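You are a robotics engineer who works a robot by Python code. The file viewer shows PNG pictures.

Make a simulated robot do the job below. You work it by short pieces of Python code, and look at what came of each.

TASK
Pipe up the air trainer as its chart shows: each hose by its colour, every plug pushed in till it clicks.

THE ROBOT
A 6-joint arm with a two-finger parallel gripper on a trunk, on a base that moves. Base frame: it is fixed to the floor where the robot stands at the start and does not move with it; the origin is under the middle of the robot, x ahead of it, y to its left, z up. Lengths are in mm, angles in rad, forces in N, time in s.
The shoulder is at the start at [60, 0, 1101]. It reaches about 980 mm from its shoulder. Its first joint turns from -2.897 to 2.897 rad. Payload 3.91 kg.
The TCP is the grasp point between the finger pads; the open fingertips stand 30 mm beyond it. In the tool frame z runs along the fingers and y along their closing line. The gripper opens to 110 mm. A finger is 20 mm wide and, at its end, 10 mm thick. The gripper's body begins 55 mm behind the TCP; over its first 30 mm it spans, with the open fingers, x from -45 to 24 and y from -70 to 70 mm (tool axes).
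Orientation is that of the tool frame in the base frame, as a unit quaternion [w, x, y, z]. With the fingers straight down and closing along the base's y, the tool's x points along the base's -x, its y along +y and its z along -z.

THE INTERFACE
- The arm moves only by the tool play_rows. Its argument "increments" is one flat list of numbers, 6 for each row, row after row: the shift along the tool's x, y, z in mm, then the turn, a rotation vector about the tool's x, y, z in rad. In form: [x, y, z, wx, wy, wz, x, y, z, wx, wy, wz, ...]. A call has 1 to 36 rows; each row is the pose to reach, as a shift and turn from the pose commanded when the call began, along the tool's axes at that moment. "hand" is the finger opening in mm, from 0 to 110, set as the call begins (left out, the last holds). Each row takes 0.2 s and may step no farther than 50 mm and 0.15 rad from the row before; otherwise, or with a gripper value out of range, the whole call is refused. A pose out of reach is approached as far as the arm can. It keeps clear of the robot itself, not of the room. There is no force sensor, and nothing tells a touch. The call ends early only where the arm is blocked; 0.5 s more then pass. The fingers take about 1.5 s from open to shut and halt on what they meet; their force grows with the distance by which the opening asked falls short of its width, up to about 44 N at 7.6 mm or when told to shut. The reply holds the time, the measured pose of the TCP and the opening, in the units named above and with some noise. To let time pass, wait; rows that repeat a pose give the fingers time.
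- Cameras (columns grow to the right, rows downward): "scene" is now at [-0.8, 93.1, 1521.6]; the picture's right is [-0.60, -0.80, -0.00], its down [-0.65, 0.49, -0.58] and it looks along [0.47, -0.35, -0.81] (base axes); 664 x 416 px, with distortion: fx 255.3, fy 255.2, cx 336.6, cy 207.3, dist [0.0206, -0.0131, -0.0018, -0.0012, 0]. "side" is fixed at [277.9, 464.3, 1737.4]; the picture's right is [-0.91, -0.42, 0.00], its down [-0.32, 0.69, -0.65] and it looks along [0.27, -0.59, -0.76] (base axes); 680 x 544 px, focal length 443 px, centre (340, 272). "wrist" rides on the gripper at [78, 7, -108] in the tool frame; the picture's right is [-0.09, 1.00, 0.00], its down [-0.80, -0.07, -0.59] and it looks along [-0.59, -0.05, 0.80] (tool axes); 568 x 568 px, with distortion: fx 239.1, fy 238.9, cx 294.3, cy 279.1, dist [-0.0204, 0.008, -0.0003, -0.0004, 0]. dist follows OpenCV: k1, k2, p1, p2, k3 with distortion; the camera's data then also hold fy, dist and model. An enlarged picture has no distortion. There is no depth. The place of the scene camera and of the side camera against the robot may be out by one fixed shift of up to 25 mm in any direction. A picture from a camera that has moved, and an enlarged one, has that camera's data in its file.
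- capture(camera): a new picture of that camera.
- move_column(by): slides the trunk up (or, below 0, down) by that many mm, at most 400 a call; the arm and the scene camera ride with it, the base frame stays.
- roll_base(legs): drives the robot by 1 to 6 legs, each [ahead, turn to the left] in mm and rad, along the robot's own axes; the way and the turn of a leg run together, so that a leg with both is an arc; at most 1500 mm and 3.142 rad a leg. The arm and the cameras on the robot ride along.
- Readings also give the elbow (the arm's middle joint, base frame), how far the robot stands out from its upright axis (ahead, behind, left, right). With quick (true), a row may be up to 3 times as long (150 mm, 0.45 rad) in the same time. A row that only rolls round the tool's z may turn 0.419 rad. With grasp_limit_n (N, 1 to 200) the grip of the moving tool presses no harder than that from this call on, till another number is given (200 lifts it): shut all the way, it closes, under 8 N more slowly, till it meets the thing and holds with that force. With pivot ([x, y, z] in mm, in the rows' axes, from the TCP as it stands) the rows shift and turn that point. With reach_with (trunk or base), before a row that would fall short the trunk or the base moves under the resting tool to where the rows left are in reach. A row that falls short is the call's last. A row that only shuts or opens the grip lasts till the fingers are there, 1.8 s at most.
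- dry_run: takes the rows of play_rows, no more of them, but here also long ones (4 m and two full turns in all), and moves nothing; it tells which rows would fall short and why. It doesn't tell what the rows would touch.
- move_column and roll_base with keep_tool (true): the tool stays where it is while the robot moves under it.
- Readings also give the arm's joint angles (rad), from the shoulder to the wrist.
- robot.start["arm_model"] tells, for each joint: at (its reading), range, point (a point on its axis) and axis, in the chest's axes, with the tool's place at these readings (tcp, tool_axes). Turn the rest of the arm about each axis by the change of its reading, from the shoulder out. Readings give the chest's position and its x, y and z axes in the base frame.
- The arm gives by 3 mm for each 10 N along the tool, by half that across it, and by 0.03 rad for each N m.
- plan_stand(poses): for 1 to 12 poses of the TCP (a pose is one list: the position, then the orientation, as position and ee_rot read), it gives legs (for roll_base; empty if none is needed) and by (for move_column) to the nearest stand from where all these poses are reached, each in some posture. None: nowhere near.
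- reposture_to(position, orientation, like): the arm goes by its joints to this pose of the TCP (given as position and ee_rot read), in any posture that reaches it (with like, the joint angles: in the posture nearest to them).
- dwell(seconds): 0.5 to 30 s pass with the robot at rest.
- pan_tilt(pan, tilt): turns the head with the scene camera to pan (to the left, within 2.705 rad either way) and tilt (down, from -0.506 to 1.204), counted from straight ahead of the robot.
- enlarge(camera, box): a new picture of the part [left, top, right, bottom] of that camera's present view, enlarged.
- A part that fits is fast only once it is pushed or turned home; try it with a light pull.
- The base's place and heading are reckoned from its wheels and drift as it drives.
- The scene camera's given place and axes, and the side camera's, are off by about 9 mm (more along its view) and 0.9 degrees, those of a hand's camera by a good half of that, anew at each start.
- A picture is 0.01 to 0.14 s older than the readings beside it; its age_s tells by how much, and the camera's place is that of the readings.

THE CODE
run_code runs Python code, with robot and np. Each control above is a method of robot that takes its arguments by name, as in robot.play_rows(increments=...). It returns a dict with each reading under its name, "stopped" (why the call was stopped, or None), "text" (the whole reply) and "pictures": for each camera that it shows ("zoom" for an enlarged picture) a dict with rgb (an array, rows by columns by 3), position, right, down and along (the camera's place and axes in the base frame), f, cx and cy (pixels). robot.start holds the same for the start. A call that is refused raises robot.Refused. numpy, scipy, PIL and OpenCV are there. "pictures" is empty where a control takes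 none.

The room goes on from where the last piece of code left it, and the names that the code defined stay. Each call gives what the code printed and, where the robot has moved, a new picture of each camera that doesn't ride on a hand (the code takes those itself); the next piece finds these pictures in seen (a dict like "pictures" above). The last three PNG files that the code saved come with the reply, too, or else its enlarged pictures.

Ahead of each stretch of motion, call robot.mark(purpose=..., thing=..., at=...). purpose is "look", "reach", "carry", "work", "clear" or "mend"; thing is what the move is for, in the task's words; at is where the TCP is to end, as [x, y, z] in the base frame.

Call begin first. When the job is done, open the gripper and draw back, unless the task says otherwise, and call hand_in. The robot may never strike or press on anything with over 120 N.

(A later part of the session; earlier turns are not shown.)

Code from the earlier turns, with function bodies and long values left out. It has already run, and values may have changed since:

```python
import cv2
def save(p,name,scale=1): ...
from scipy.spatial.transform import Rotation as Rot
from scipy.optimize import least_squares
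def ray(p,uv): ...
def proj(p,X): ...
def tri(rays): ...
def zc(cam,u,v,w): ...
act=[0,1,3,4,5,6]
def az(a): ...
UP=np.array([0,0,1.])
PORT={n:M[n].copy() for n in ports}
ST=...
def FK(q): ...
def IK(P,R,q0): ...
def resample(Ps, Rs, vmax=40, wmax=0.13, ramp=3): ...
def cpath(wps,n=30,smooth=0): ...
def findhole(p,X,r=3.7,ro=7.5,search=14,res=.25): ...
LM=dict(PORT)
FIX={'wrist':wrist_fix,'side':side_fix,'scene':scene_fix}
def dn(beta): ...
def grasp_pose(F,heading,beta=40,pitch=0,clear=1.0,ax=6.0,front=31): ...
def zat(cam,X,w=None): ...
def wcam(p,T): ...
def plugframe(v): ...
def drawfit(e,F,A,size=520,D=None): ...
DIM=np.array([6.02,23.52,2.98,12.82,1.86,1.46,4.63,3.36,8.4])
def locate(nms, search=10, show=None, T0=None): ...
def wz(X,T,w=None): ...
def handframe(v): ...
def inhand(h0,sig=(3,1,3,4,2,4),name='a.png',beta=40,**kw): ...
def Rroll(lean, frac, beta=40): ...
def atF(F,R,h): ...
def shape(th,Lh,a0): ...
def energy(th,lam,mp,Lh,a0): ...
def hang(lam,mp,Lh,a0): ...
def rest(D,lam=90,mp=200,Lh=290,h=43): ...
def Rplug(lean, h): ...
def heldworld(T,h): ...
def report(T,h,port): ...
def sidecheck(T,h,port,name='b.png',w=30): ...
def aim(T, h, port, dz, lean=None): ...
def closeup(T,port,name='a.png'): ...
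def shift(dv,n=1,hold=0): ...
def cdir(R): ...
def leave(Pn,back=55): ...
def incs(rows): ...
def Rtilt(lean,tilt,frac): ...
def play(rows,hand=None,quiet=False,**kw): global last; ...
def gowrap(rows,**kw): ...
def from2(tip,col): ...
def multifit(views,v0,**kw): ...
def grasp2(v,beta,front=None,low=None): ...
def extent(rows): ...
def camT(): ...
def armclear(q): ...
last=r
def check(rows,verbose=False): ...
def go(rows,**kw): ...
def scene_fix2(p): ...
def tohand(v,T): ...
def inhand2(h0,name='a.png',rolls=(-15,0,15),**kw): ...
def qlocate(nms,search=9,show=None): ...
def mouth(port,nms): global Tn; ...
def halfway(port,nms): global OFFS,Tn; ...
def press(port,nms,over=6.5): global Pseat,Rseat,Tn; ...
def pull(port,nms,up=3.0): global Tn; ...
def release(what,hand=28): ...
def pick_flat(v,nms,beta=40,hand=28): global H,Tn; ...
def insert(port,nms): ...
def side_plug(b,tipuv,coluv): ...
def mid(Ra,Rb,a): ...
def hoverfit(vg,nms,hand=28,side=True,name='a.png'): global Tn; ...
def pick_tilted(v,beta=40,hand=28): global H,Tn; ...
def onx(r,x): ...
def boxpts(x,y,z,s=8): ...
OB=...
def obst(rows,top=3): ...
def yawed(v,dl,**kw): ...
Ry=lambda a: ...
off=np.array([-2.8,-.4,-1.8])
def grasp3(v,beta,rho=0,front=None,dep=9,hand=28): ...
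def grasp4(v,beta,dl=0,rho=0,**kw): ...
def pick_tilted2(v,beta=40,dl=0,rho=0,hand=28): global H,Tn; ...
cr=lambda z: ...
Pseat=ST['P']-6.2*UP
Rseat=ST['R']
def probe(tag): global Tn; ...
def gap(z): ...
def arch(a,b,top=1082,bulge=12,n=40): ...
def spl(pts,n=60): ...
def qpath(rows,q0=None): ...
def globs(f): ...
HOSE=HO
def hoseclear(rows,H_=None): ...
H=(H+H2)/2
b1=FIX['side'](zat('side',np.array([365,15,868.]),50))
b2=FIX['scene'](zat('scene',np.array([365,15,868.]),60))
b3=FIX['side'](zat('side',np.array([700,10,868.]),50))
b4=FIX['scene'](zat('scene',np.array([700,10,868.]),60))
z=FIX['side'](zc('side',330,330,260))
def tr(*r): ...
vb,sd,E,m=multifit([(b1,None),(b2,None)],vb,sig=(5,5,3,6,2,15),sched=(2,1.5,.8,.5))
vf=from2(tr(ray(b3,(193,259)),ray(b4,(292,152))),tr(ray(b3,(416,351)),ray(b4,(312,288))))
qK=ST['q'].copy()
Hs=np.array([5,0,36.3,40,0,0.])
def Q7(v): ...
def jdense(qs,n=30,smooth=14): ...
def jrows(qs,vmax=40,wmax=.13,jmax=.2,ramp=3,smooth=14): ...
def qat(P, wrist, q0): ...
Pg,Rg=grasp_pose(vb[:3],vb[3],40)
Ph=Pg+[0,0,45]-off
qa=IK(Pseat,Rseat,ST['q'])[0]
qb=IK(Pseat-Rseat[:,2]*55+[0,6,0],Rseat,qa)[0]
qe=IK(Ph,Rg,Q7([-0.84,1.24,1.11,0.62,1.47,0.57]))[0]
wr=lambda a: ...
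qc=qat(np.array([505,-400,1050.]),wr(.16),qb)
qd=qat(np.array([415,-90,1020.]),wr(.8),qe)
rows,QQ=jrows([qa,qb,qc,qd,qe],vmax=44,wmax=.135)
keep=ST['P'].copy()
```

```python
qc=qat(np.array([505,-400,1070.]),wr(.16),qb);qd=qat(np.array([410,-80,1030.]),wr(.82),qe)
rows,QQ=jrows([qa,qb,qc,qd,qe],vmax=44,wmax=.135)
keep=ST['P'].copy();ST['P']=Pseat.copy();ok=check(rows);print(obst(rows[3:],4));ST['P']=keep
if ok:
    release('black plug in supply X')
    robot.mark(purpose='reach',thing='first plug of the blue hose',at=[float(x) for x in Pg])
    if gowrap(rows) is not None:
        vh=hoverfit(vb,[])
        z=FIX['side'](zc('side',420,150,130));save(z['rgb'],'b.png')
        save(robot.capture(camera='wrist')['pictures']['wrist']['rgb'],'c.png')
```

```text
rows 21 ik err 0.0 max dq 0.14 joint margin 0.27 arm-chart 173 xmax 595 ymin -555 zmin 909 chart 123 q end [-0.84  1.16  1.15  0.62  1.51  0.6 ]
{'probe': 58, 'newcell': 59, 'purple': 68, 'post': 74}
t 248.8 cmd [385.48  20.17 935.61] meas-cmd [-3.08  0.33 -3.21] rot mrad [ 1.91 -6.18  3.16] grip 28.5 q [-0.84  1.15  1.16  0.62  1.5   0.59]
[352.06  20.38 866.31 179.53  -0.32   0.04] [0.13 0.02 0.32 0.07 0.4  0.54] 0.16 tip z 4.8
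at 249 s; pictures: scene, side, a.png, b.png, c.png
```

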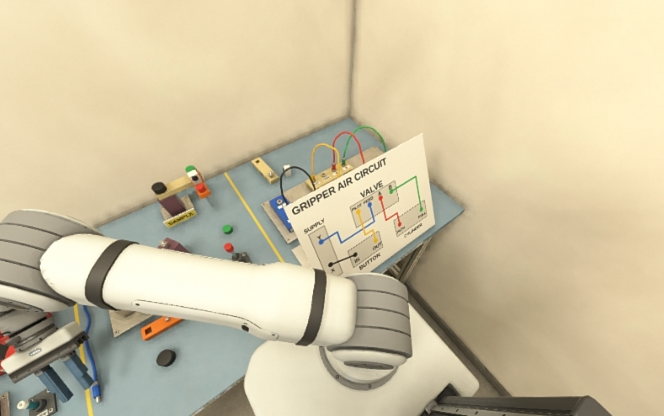

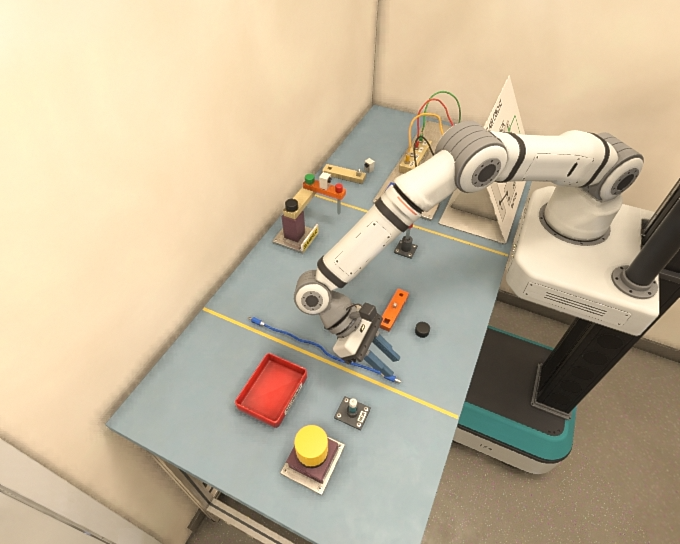

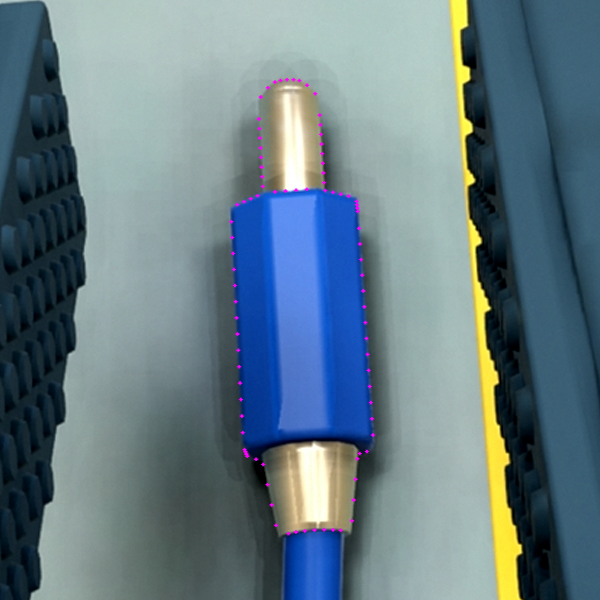

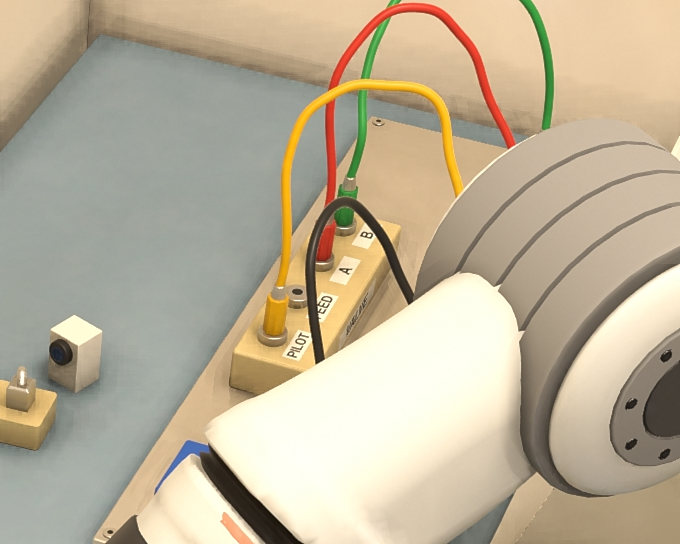

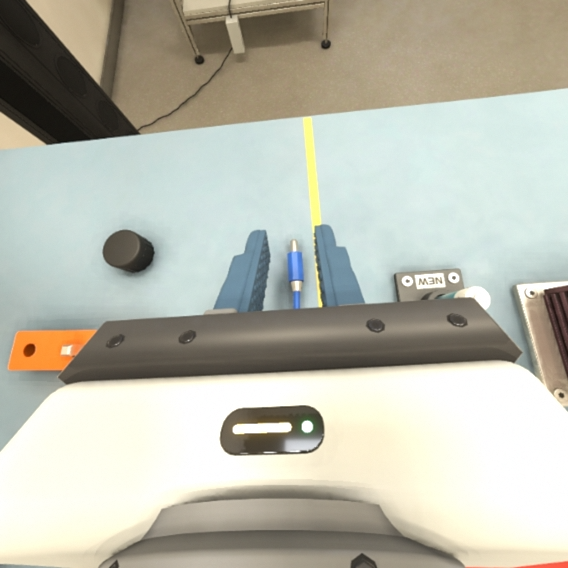

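```python
vv=vh.copy();vv[4]=0;vv[2]=866.7
pick_flat(vv,[]);print(H,last['grip_width'])
```

```text
rows 5 ik err 0.0 max dq 0.02 joint margin 0.50 arm-chart 231 xmax 570 ymin -43 zmin 866 chart 473 q end [-0.84  1.24  1.11  0.62  1.49  0.57]
t 250.2 cmd [385.82  19.55 892.69] meas-cmd [-3.32  0.75 -1.49] rot mrad [-2.8  -6.08  1.48] grip 28.5 q [-0.84  1.24  1.11  0.62  1.48  0.58]
[353.27  19.52 866.92 179.73   0.01  -0.89] 0.2581204732298549
in tool: front 30.62 side -0.02 low 23.80 | beta 39.97 yaw -0.14
last step [ 1.07 -0.09 -1.85]
t 250.9 cmd [386.89  19.46 890.84] meas-cmd [-3.59 -0.86 -2.14] rot mrad [ 1.98 -3.94  2.87] grip 10.8 q [-0.84  1.24  1.11  0.62  1.47  0.56]
   [ 3.98 -0.08 38.45 39.88 -0.34  0.02] 0.21
in tool: front 32.06 side -0.08 low 21.60 | beta 39.88 yaw -0.34
[ 3.98 -0.08 38.45 39.88 -0.34  0.02] 10.8
at 251 s; pictures: scene, side, b.png, a.png
```

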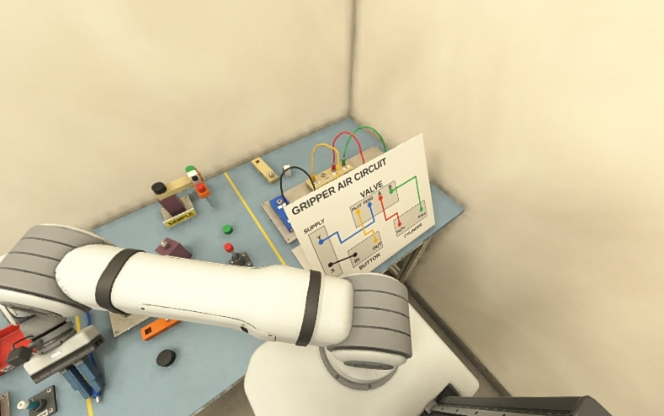

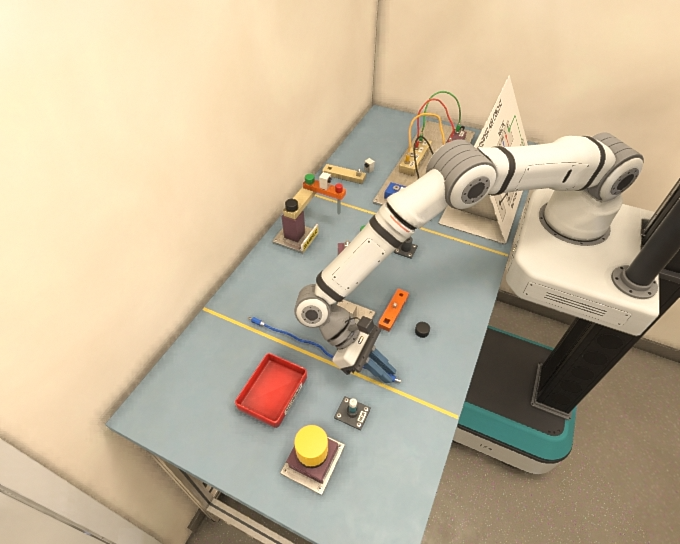

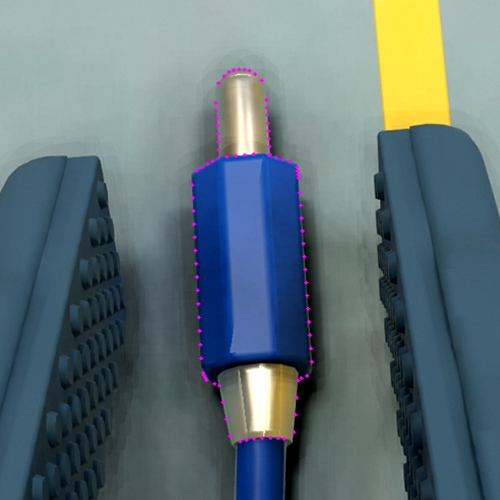

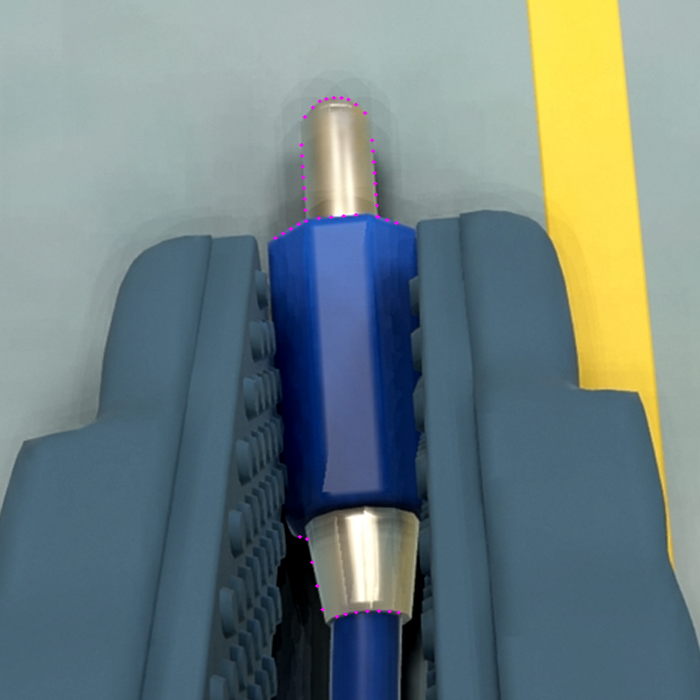

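```python
Rn=ST['R'];Fn=ST['P']+Rn@H[:3];print(Fn,Rot.from_matrix(Rtilt(0,50,0)@Rn.T).as_rotvec())
def tipest(P,R,a):
    F_=P+R@H[:3];d_=R@handframe(H)[1][:,0];p_=np.degrees(np.arcsin(-d_[2]));t_=F_+az(-36*a)*135-UP*(295-105*(max(p_,0)/90)**1.3);return t_,p_
wps=[atF(Fn+[10,0,55],Rn,H),atF([400,20,1060],Rtilt(0,36,.05),H),atF([435,8,1185],Rtilt(10,25,.25),H),atF([470,-130,1250],Rtilt(35,28,.6),H),atF([520,-400,1245],Rtilt(70,38,.95),H),atF([615,-615,1150],Rplug(80,H),H)]
rows=resample(*cpath(wps,smooth=14),vmax=32,wmax=.11);Q,E,_=qpath(rows);print(len(rows),E,Q.min(0),Q.max(0));check(rows);print(hoseclear(rows))
for i,(P_,R_) in enumerate(rows):
    if i%2: continue
    t_,p_=tipest(P_,R_,i/len(rows));cl={n:min(np.hypot(max(np.hypot(t_[0]-x,t_[1]-y)-r,0),max(t_[2]-z_,0)) for x,y,r,z_ in L_) for n,L_ in OB.items()};n=min(cl,key=cl.get)
    print(i,(P_+R_@H[:3]).round(),'pitch %.0f'%p_,t_.round(),n,round(cl[n]),Q[i])
```

```text
[354.77  19.66 869.33] [-0.   -0.    0.01]
35 2.8702483927231575e-11 [-0.84  0.35  0.98 -0.71  1.28  0.57] [-0.04  1.23  1.66  0.62  1.89  2.19]
rows 35 ik err 0.0 max dq 0.12 joint margin 0.12 arm-chart 231 xmax 694 ymin -624 zmin 874 chart 188 q end [-0.04  0.47  1.65 -0.71  1.28  2.1 ]
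{'yellow': (127, 34), 'red': (200, 34), 'green': (250, 34), 'black': (118, 33)}
0 [357.  20. 880.] pitch -0 [492.  20. 585.] tray 73 [-0.83  1.23  1.11  0.62  1.5   0.57]
2 [367.  20. 931.] pitch 1 [502.  15. 636.] tray 70 [-0.83  1.13  1.13  0.6   1.53  0.62]
4 [382.  20. 990.] pitch 7 [516.  10. 699.] tray 66 [-0.83  1.01  1.16  0.54  1.54  0.74]
6 [ 397.   19. 1050.] pitch 13 [532.   5. 763.] tray 65 [-0.83  0.9   1.14  0.47  1.56  0.9 ]
8 [ 414.   16. 1109.] pitch 20 [547.  -4. 828.] tray 69 [-0.84  0.83  1.09  0.39  1.62  1.13]
10 [ 428.    6. 1157.] pitch 27 [561. -18. 883.] post 67 [-0.84  0.79  1.01  0.31  1.71  1.36]
12 [ 441.  -20. 1191.] pitch 33 [572. -48. 924.] post 62 [-0.82  0.74  0.98  0.24  1.78  1.56]
14 [ 452.  -56. 1215.] pitch 39 [582. -89. 955.] post 80 [-0.79  0.69  1.    0.17  1.84  1.73]
16 [ 463. -102. 1232.] pitch 45 [ 592. -140.  980.] purple 62 [-0.75  0.64  1.06  0.1   1.89  1.88]
18 [ 476. -162. 1243.] pitch 54 [ 604. -205. 1002.] purple 34 [-0.7   0.56  1.17 -0.01  1.89  2.  ]
20 [ 489. -228. 1247.] pitch 62 [ 615. -275. 1017.] purple 57 [-0.63  0.48  1.29 -0.13  1.86  2.08]
22 [ 501. -293. 1246.] pitch 70 [ 626. -345. 1027.] sample 30 [-0.56  0.42  1.41 -0.25  1.81  2.14]
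24 [ 516. -358. 1240.] pitch 77 [ 639. -414. 1031.] sample 33 [-0.48  0.37  1.51 -0.36  1.74  2.18]
26 [ 534. -420. 1228.] pitch 82 [ 654. -480. 1026.] sample 91 [-0.39  0.35  1.59 -0.46  1.66  2.19]
28 [ 555. -478. 1210.] pitch 86 [ 673. -543. 1013.] tanbar 115 [-0.29  0.36  1.64 -0.55  1.56  2.18]
30 [ 579. -533. 1186.] pitch 88 [ 695. -602.  992.] tanbar 87 [-0.19  0.39  1.66 -0.62  1.44  2.14]
32 [ 603. -588. 1162.] pitch 89 [ 716. -661.  971.] cube 70 [-0.09  0.44  1.66 -0.68  1.33  2.11]
34 [ 615. -615. 1150.] pitch 90 [ 726. -692.  960.] cube 72 [-0.04  0.47  1.65 -0.71  1.28  2.1 ]
at 251 s; pictures: none, as the robot has not moved
```

```python
wps=[atF(Fn+[10,0,55],Rn,H),atF([400,20,1060],Rtilt(0,36,.05),H),atF([430,10,1185],Rtilt(10,24,.25),H),atF([440,-60,1240],Rtilt(25,23,.5),H)]
rows=resample(*cpath(wps,smooth=14),vmax=32,wmax=.11);Q,E,_=qpath(rows);print(len(rows),E,Q.min(0),Q.max(0))
Pe=atF(PORT['Y']+[0,0,12.8+14]-off,Rplug(80,H),H)[0]
if E<.5 and Q[:,4].max()<1.93:
    robot.mark(purpose='carry',thing='blue plug to supply Y',at=[float(x) for x in Pe])
    if go(rows) is not None:
        z=FIX['side'](zc('side',350,270,300));save(z['rgb'],'a.png')
        z2=FIX['scene'](zc('scene',130,220,300));save(z2['rgb'],'b.png')
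```

```text
18 7.072695765271482e-11 [-0.85  0.64  0.99  0.15  1.5   0.57] [-0.81  1.23  1.16  0.62  1.85  1.97]
rows 18 ik err 0.0 max dq 0.12 joint margin 0.16 arm-chart 231 xmax 582 ymin -95 zmin 874 chart 446 q end [-0.81  0.64  1.03  0.15  1.85  1.97]
t 254.9 cmd [ 455.37  -57.22 1275.36] meas-cmd [-4.17 -1.88 -2.56] rot mrad [-2.47 -4.06 -2.26] grip 10.8 q [-0.82  0.62  1.05  0.15  1.84  1.97]
at 255 s; pictures: scene, side, a.png, b.png
```

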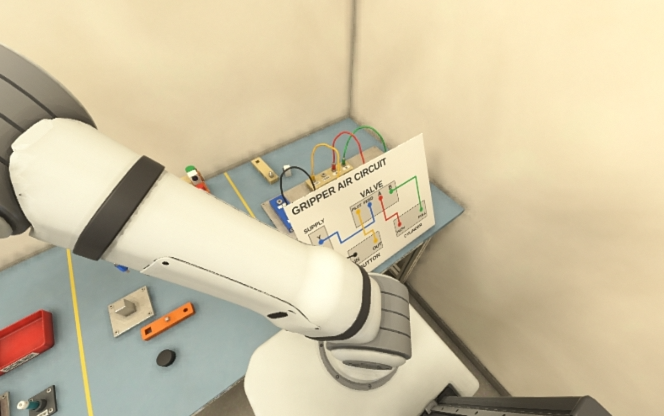

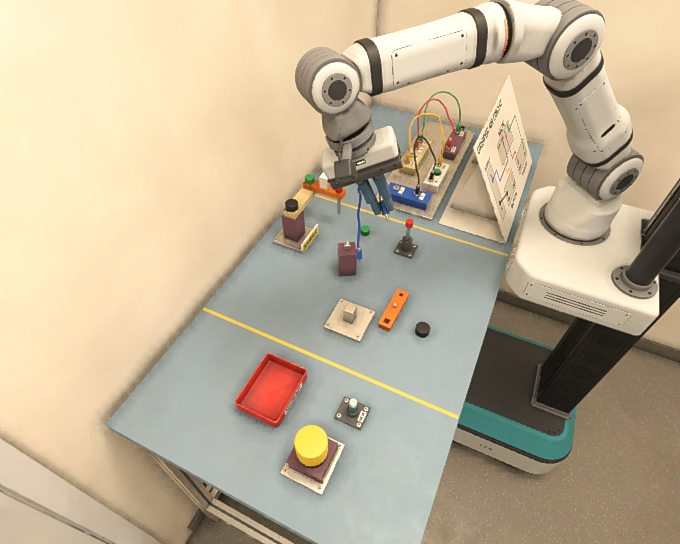

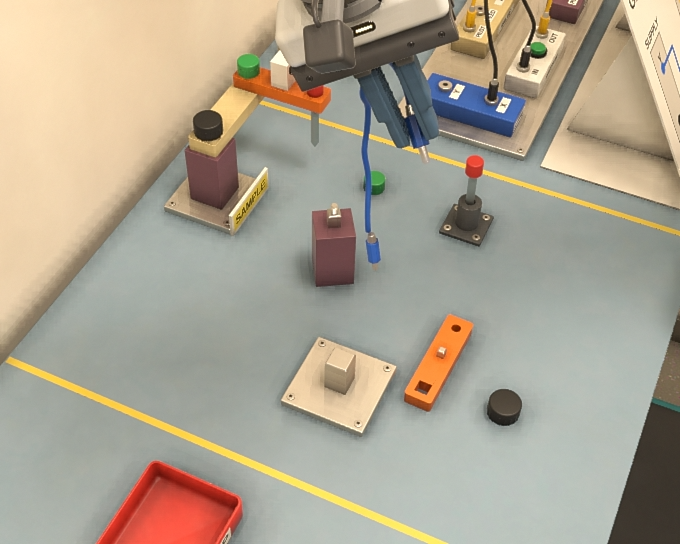

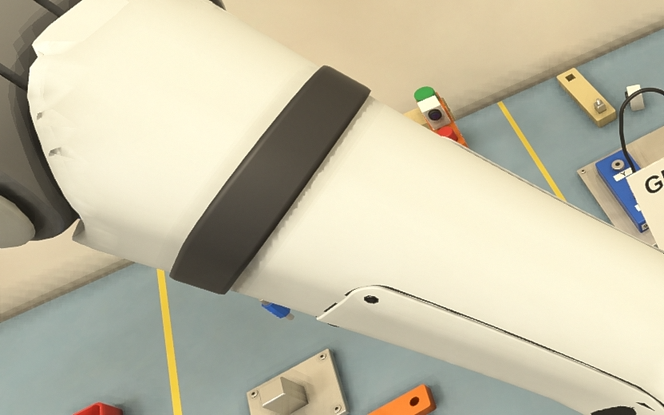

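```python
print(tri([ray(z,(376,268)),ray(z2,(293,318))]))
zw=robot.capture(camera='wrist')['pictures']['wrist'];save(zw['rgb'],'a.png')
wps=[atF([455,-200,1258],Rtilt(48,30,.78),H),atF([495,-410,1250],Rtilt(72,38,.97),H),atF([600,-600,1165],Rplug(80,H),H)]
rows=resample(*cpath(wps,smooth=14),vmax=32,wmax=.11);Q,E,_=qpath(rows);print(len(rows),E,Q.min(0),Q.max(0));check(rows);print(hoseclear(rows))
```

```text
(array([ 504.25, -150.5 ,  991.14]), [10.294518149861492, 10.29451814986151])
21 2.3020650908905923e-11 [-0.81  0.28  1.05 -0.7   1.31  1.99] [-0.07  0.62  1.71  0.14  1.88  2.3 ]
rows 21 ik err 0.0 max dq 0.06 joint margin 0.13 arm-chart 262 xmax 679 ymin -609 zmin 1167 chart 175 q end [-0.07  0.42  1.68 -0.7   1.31  2.11]
{'yellow': (145, 20), 'red': (218, 20), 'green': (268, 20), 'black': (118, 20)}
at 258 s; pictures: a.png
```

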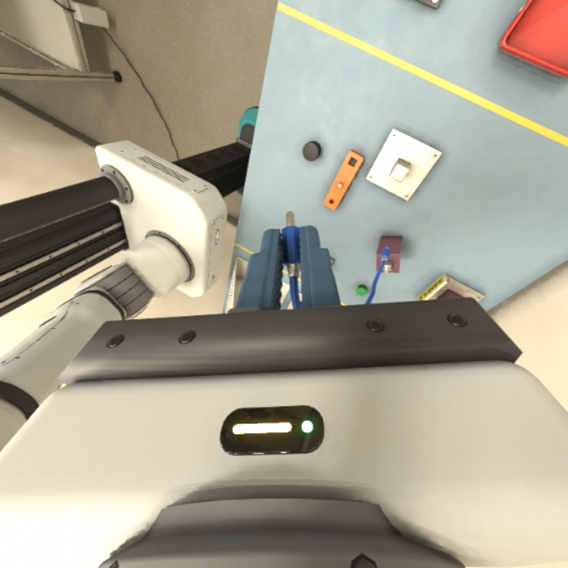

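```python
wps=[atF([460,-200,1258],Rtilt(48,30,.78),H),atF([535,-395,1252],Rtilt(72,38,.97),H),atF([635,-580,1160],Rplug(80,H),H)]
rows=resample(*cpath(wps,smooth=14),vmax=32,wmax=.11);Q,E,_=qpath(rows);print(len(rows),E,Q.min(0),Q.max(0))
if E<.5 and go(rows) is not None:
    import time;time.sleep(1.0)
    z=FIX['side'](zc('side',390,140,170));save(z['rgb'],'a.png')
    z2=FIX['scene'](zc('scene',260,140,220));save(z2['rgb'],'b.png')
    zw=wcam(robot.capture(camera='wrist')['pictures']['wrist'],camT());save(zw['rgb'],'c.png')
```

```text
20 1.0489795435284555e-10 [-0.81  0.38  1.05 -0.68  1.36  1.99] [-0.1   0.62  1.57  0.14  1.88  2.28]
rows 20 ik err 0.0 max dq 0.06 joint margin 0.12 arm-chart 252 xmax 714 ymin -589 zmin 1162 chart 210 q end [-0.1   0.51  1.55 -0.68  1.36  2.1 ]
t 262.6 cmd [ 638.65 -558.71 1192.06] meas-cmd [-3.75 -1.59 -1.66] rot mrad [ 2.39 -4.27  1.9 ] grip 10.8 q [-0.1   0.5   1.57 -0.68  1.35  2.11]
at 264 s; pictures: scene, side, a.png, b.png, c.png
```

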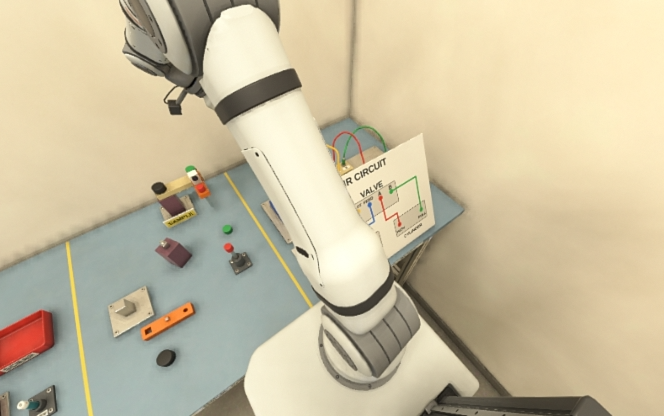

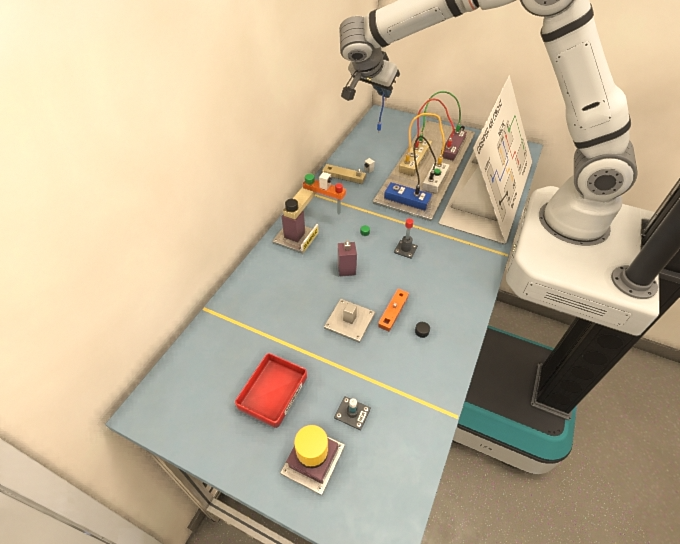

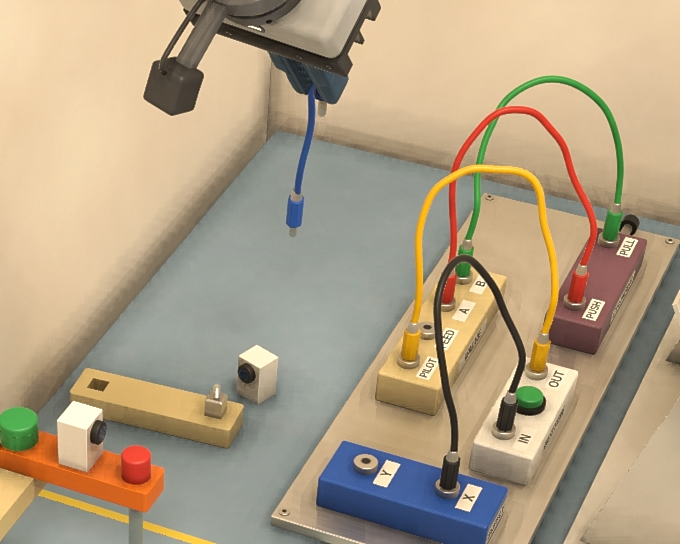

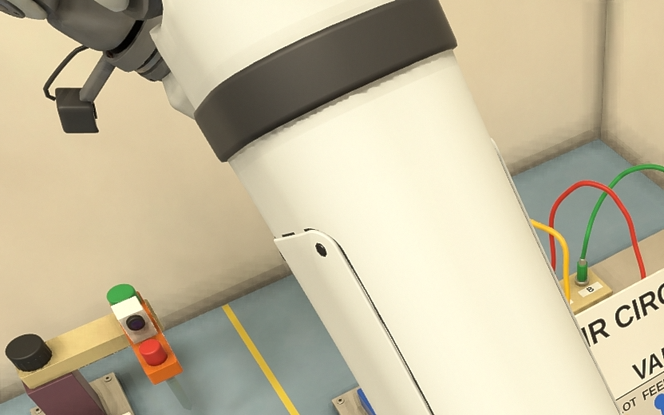

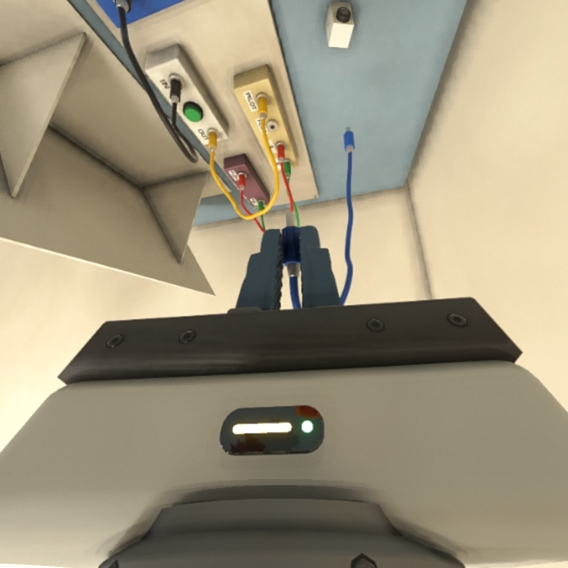

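```python
tp=tri([ray(z,(292,236)),ray(zw,(348,127))]);Fn=ST['P']+ST['R']@H[:3]+off;print(tp,Fn,tp[0]-Fn,np.degrees(np.arctan2(*(tp[0]-Fn)[1::-1])))
print('cube top',tri([ray(z,(258,354)),ray(zw,(339,37))]))
```

```text
(array([ 686.24, -694.38,  979.68]), [0.6719833201140981, 0.6719833201138897]) [ 632.2 -580.4 1158.2] [  54.04 -113.98 -178.52] -64.63310484726865
cube top (array([ 688.41, -645.5 ,  901.83]), [0.9673221956619182, 0.9673221956619229])
at 264 s; pictures: none, as the robot has not moved
```

```python
kk=arch('X','IN');kk[:,0]+=35*((kk[:,2]-940).clip(0)/140)**1.3;HOSE['black']=kk
im=z['rgb'].copy()
for a_ in proj(z,kk): cv2.circle(im,(int(a_[0]),int(a_[1])),2,(255,0,255),-1)
save(im,'b.png')
Re=Rplug(84,H);Pe=atF(PORT['Y']+[0,0,12.8+14]-off,Re,H)[0]
wps=[atF([688,-616,1085],Rplug(81,H),H),atF([686,-616,1030],Rplug(82,H),H),atF([600,-566,978],Re,H),atF(PORT['Y']+[5,-1,52],Re,H),(Pe,Re)]
rows=resample(*cpath(wps,smooth=10),vmax=20,wmax=.11);Q,E,_=qpath(rows);print(len(rows),E,Q.min(0),Q.max(0),hoseclear(rows),obst(rows[:-5]),obst([(Pe-[0,0,33],Re)],4));check(rows)
```

```text
19 9.50179969767941e-12 [-0.18  0.52  1.45 -0.87  0.93  2.1 ] [-0.04  0.75  1.93 -0.69  1.35  2.57] {'yellow': (102, 10), 'red': (182, 8), 'green': (227, 8), 'black': (33, 16)} {'sample': 26, 'supply': 80, 'tanbar': 96} {'supply': 0, 'sample': 36, 'gcap': 63, 'tanbar': 91}
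rows 19 ik err 0.0 max dq 0.06 joint margin 0.44 arm-chart 197 xmax 764 ymin -625 zmin 936 chart 152 q end [-0.18  0.73  1.93 -0.87  0.93  2.57]
at 264 s; pictures: b.png
```

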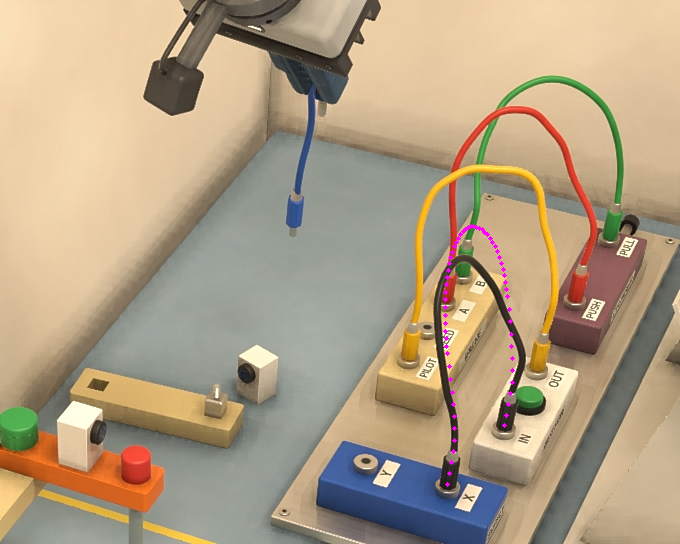

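```python
Re=Rplug(89,H);Pe=atF(PORT['Y']+[0,0,12.8+14]-off,Re,H)[0]
wps=[atF([688,-620,1085],Rplug(82,H),H),atF([686,-622,1030],Rplug(85,H),H),atF([595,-574,988],Re,H),atF(PORT['Y']+[5,-2,54],Re,H),(Pe,Re)]
rows=resample(*cpath(wps,smooth=10),vmax=20,wmax=.11);Q,E,_=qpath(rows);ob_=obst(rows[:-5]);print(len(rows),E,Q.max(0),hoseclear(rows),ob_,obst([(Pe-[0,0,33],Re)],4))
if min(ob_.values())>35 and go(rows) is not None:
    NM=['Y','ts1','ts2','ts3','ts4','FEED']
    Tn=locate(NM,search=9)
    H2,_=inhand2(H,rolls=(H[5],),sig=(1.5,1,1.5,1.5,1,5));report(Tn,H2,'Y')
    z=FIX['side'](zc('side',390,160,150));save(z['rgb'],'b.png')
    save(robot.capture(camera='wrist')['pictures']['wrist']['rgb'],'c.png')
```

```text
19 1.084388275874479e-11 [-0.03  0.73  1.98 -0.69  1.35  2.56] {'yellow': (94, 10), 'red': (175, 9), 'green': (220, 8), 'black': (31, 16)} {'sample': 40, 'supply': 87, 'tanbar': 104} {'supply': 0, 'sample': 52, 'gcap': 63, 'probe': 87}
rows 19 ik err 0.0 max dq 0.07 joint margin 0.44 arm-chart 191 xmax 761 ymin -629 zmin 936 chart 144 q end [-0.19  0.71  1.98 -0.95  0.89  2.56]
t 270.1 cmd [ 566.52 -528.46  965.62] meas-cmd [-2.62  0.26 -1.42] rot mrad [ 2.03 -2.23 -0.67] grip 10.8 q [-0.19  0.71  1.99 -0.95  0.88  2.57]
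Y [-0.09 -1.23  0.  ] r3.76 S0.92 sd0.06 
ts1 [-0.33 -0.7   0.  ] r1.82 S1.00 sd0.08 
ts2 [-2.17  1.67  0.  ] r1.80 S1.26 sd0.08 
ts3 [2.96 2.72 0.  ] r0.85 S0.01 sd0.12 REJ
ts4 [ 7.67 -0.49  0.  ] r1.06 S0.02 sd0.21 REJ
FEED [-10.21   9.29   0.  ] r2.51 S0.07 sd0.90 REJ
locate 3 corr [-0.1   1.18 -0.57 -3.79 -0.69  2.58] rms 0.73 true-cmd [-3.11  0.39 -0.76] [-5.03 -3.49  0.92]
   [ 4.19  0.03 38.13 40.49 -0.12 -1.79] 0.26
in tool: front 31.72 side 0.03 low 21.57 | beta 40.49 yaw -0.12
tip - Y [ 0.04  1.07 15.23] axis [  0.42   0.32 -57.3 ]
at 271 s; pictures: scene, side, a.png, b.png, c.png
```

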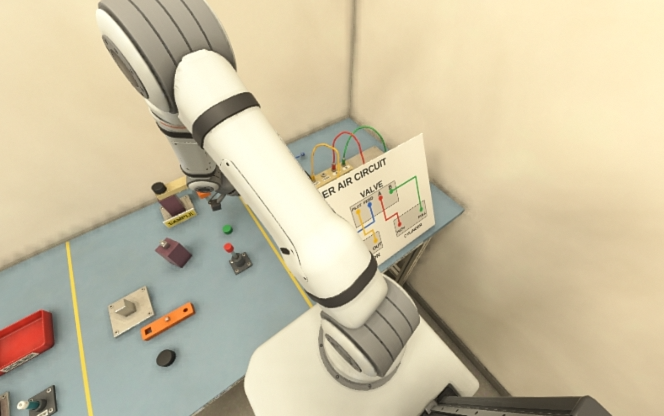

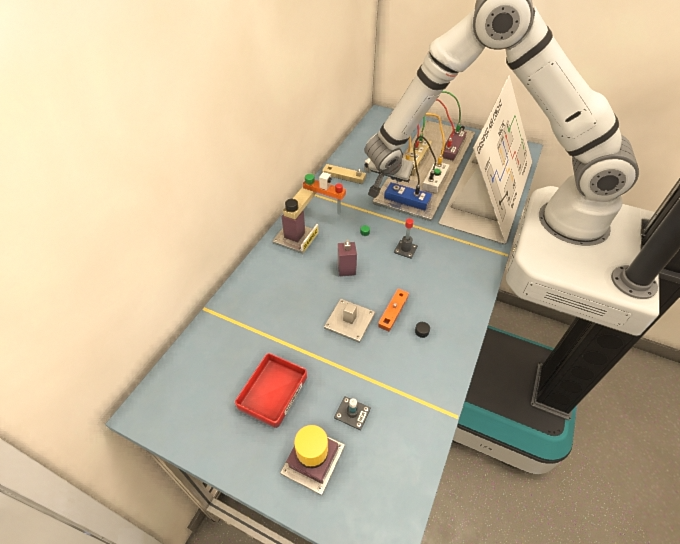

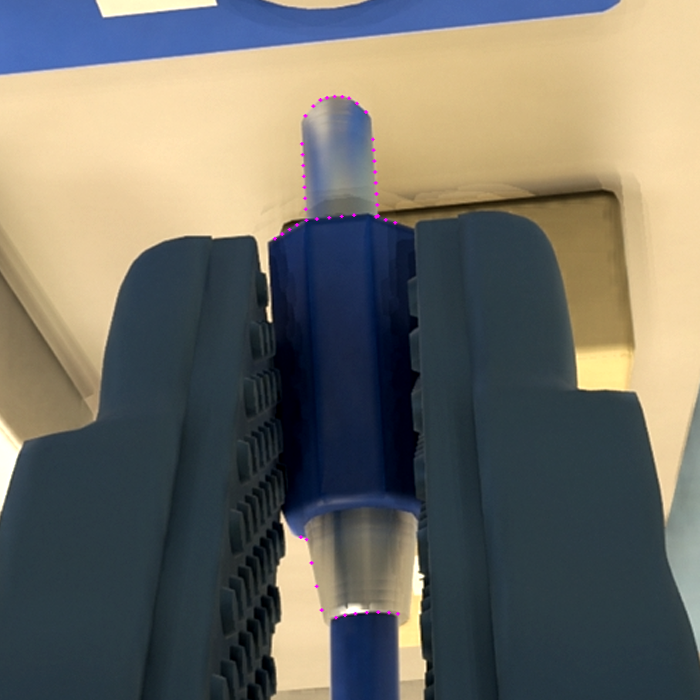

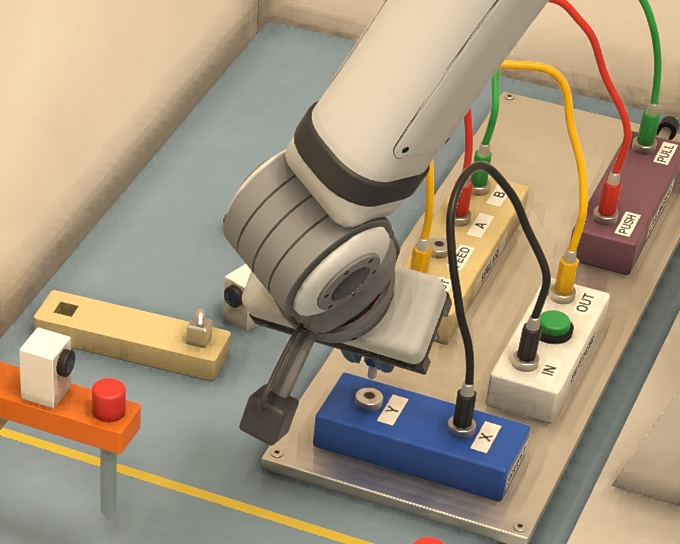

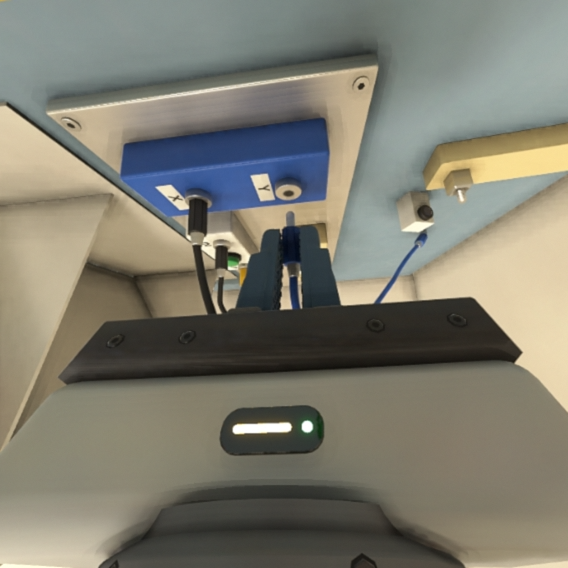

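```python
Tn=qlocate(['Y','ts1'])
zz=wz(LM['ts2'],Tn);uv,C_,rad,S_,sd=findhole(zz,LM['ts2'],1.9,4.0,search=9);print('ts2',C_-LM['ts2'],rad,S_);LM['ts2']=np.array(C_)
NM=['Y','ts1','ts2'];Tn=qlocate(NM)
H=(H+H2)/2;H[:3]+=.5*dn(H[3])[1]
WHAT='blue plug into supply Y'
insert('Y',NM)
```

```text
locate 2 corr [ 1.77 -0.8   1.12 -0.23 -0.11  0.29] rms 0.02 true-cmd [-2.81 -0.54 -1.35] [ 0.01 -0.79 -2.18] | rej []
ts2 [-0.08 -0.06  0.  ] 1.8095858201070731 1.265057921409607
locate 3 corr [ 1.77 -0.81  1.12 -0.2  -0.16  0.3 ] rms 0.01 true-cmd [-2.81 -0.55 -1.35] [ 0.04 -0.83 -2.17] | rej []
locate 3 corr [ 1.38  0.49 -1.52  0.12 -1.09 -0.03] rms 0.02 true-cmd [-2.82 -0.99 -1.58] [ 5.69 -3.78 -1.9 ] | rej []
tip - Y [ 0.13 -0.19  3.64] axis [  0.17   0.32 -57.3 ]
locate 2 corr [ 0.84 -0.79  0.28 -0.2   0.    0.49] rms 0.01 true-cmd [-2.92 -0.41 -0.81] [-1.85 -2.11 -0.99] | rej []
tip - Y [-0.15  0.24 -5.56] axis [ -0.1   -0.43 -57.3 ]
locate 2 corr [ 0.52 -0.61 -0.78 -0.21 -0.2   0.45] rms 0.01 true-cmd [-2.87  1.58  4.52] [-6.45 -3.09 -2.48] | rej []
tip - Y [ -0.13  -0.01 -12.83] axis [ -0.04  -0.7  -57.3 ]
press force about 26 N
locate 2 corr [-0.38  0.28 -0.13  0.06  0.16 -0.03] rms 0.00 true-cmd [-2.8  -1.9  -3.72] [ 7.14  0.26 -2.87] | rej []
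tip - Y [ -0.17   0.09 -11.87] axis [ -0.23   0.08 -57.3 ]
pull force about 9 N
CHECK
at 277 s; pictures: scene, side, a.png, b.png, c.png
```

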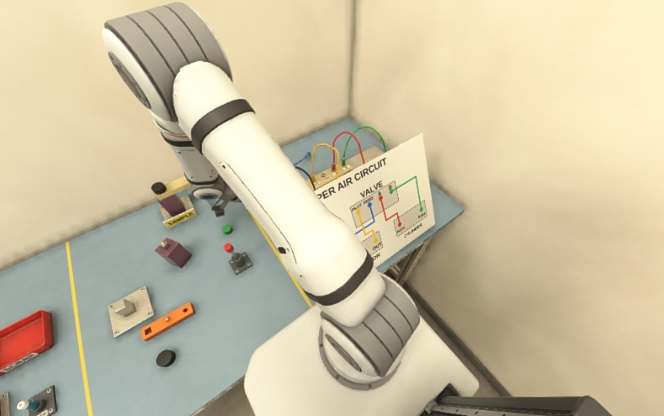

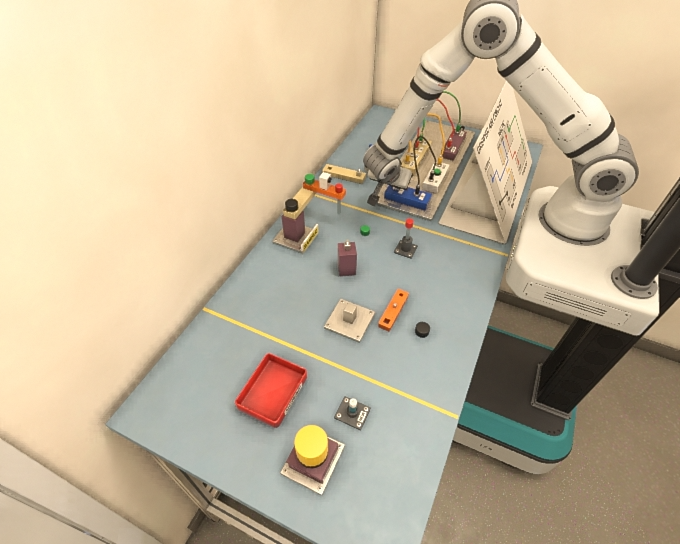

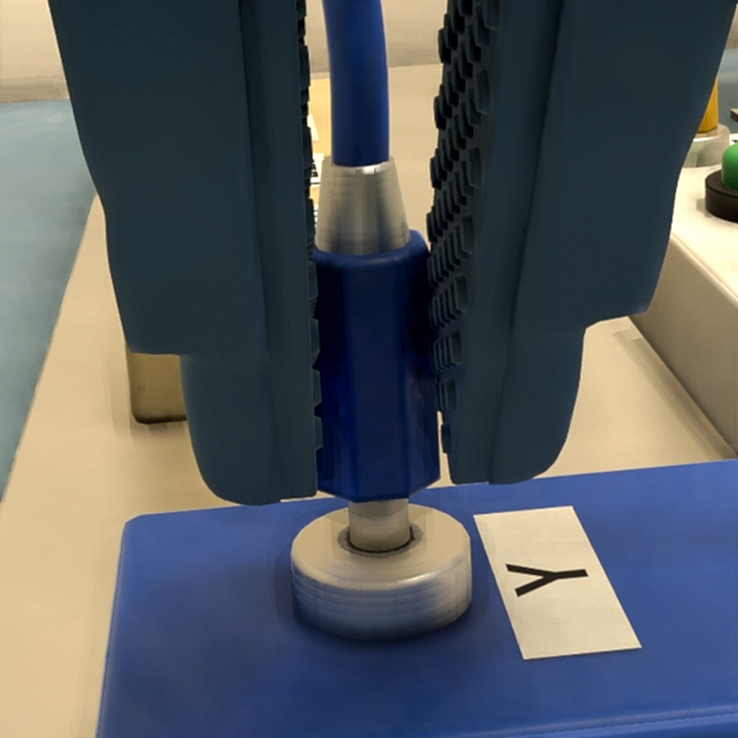

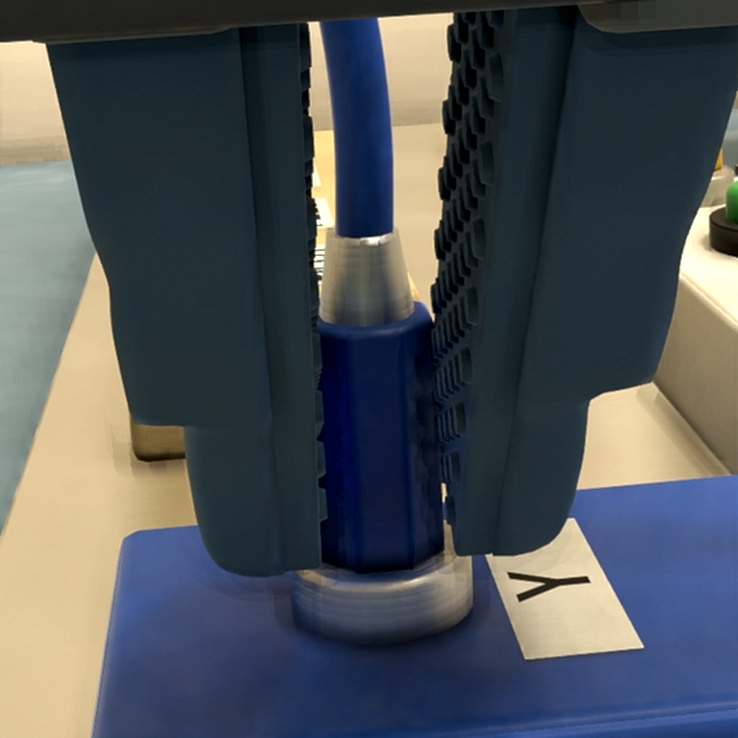

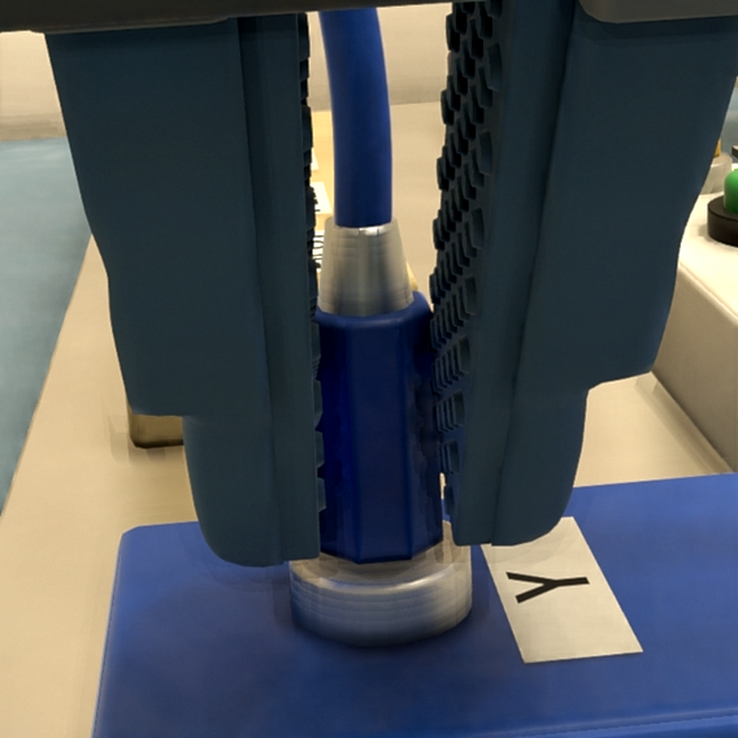

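```python
robot.mark(purpose='mend',thing='blue plug in supply Y',at=[float(x) for x in Pseat+[0,0,30]])
cd,kc=cdir(ST['R'])
def meas(port,nms):
    global Tn
    Tn=qlocate([n for n in nms if n!=port]);F_,A_=heldworld(Tn,H);t_=F_+DIM[3]*A_[:,0]-PORT[port];f_=(Tn[0]-ST['P']-OFFS)[2]/kc
    print('   tip',t_,'force %.1f'%f_);return t_,f_
meas('Y',NM)
for up in ((4.5,6),(8,10)):
    play([(Pseat+2*cd+UP*(u-2),Rseat) for u in up],quiet=True);meas('Y',NM)
play([(Pseat+UP*u,Rseat) for u in(13,18,25,30,32)],quiet=True)
Tn=qlocate(NM);H2,_=inhand2(H,rolls=(H[5],),sig=(1.5,1,1.5,1.5,1,5));report(Tn,H2,'Y');print(H)
```

```text
locate 2 corr [-0.42  0.24 -0.23  0.05  0.27  0.11] rms 0.00 true-cmd [-2.82 -1.86 -3.53] [ 6.41  0.13 -2.63] | rej []
   tip [ -0.18   0.1  -11.67] force -8.3
locate 2 corr [ 0.74 -0.22  0.86  0.   -0.25 -0.19] rms 0.01 true-cmd [-2.79 -1.44 -4.34] [ 5.59  0.58 -2.23] | rej []
   tip [-0.17  0.16 -9.46] force -11.7
locate 2 corr [ 1.    0.65  0.73  0.24 -0.45 -0.55] rms 0.01 true-cmd [-3.   -1.32 -1.43] [ 1.46 -2.7  -1.46] | rej []
   tip [-0.21  0.1  -2.46] force 0.6
locate 3 corr [ 0.59 -0.85 -0.87 -0.63 -0.93  1.21] rms 0.05 true-cmd [-1.9  -0.24 -0.95] [ 1.7  -1.2  -1.57] | rej []
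   [ 4.16  0.12 38.15 40.39  0.11 -0.91] 0.14
in tool: front 31.75 side 0.12 low 21.55 | beta 40.39 yaw 0.11
tip - Y [ 1.05  1.26 20.07] axis [  0.19  -0.03 -57.3 ]
[ 3.7  -0.03 38.61 40.19 -0.23 -0.89]
at 280 s; pictures: scene, side, a.png
```

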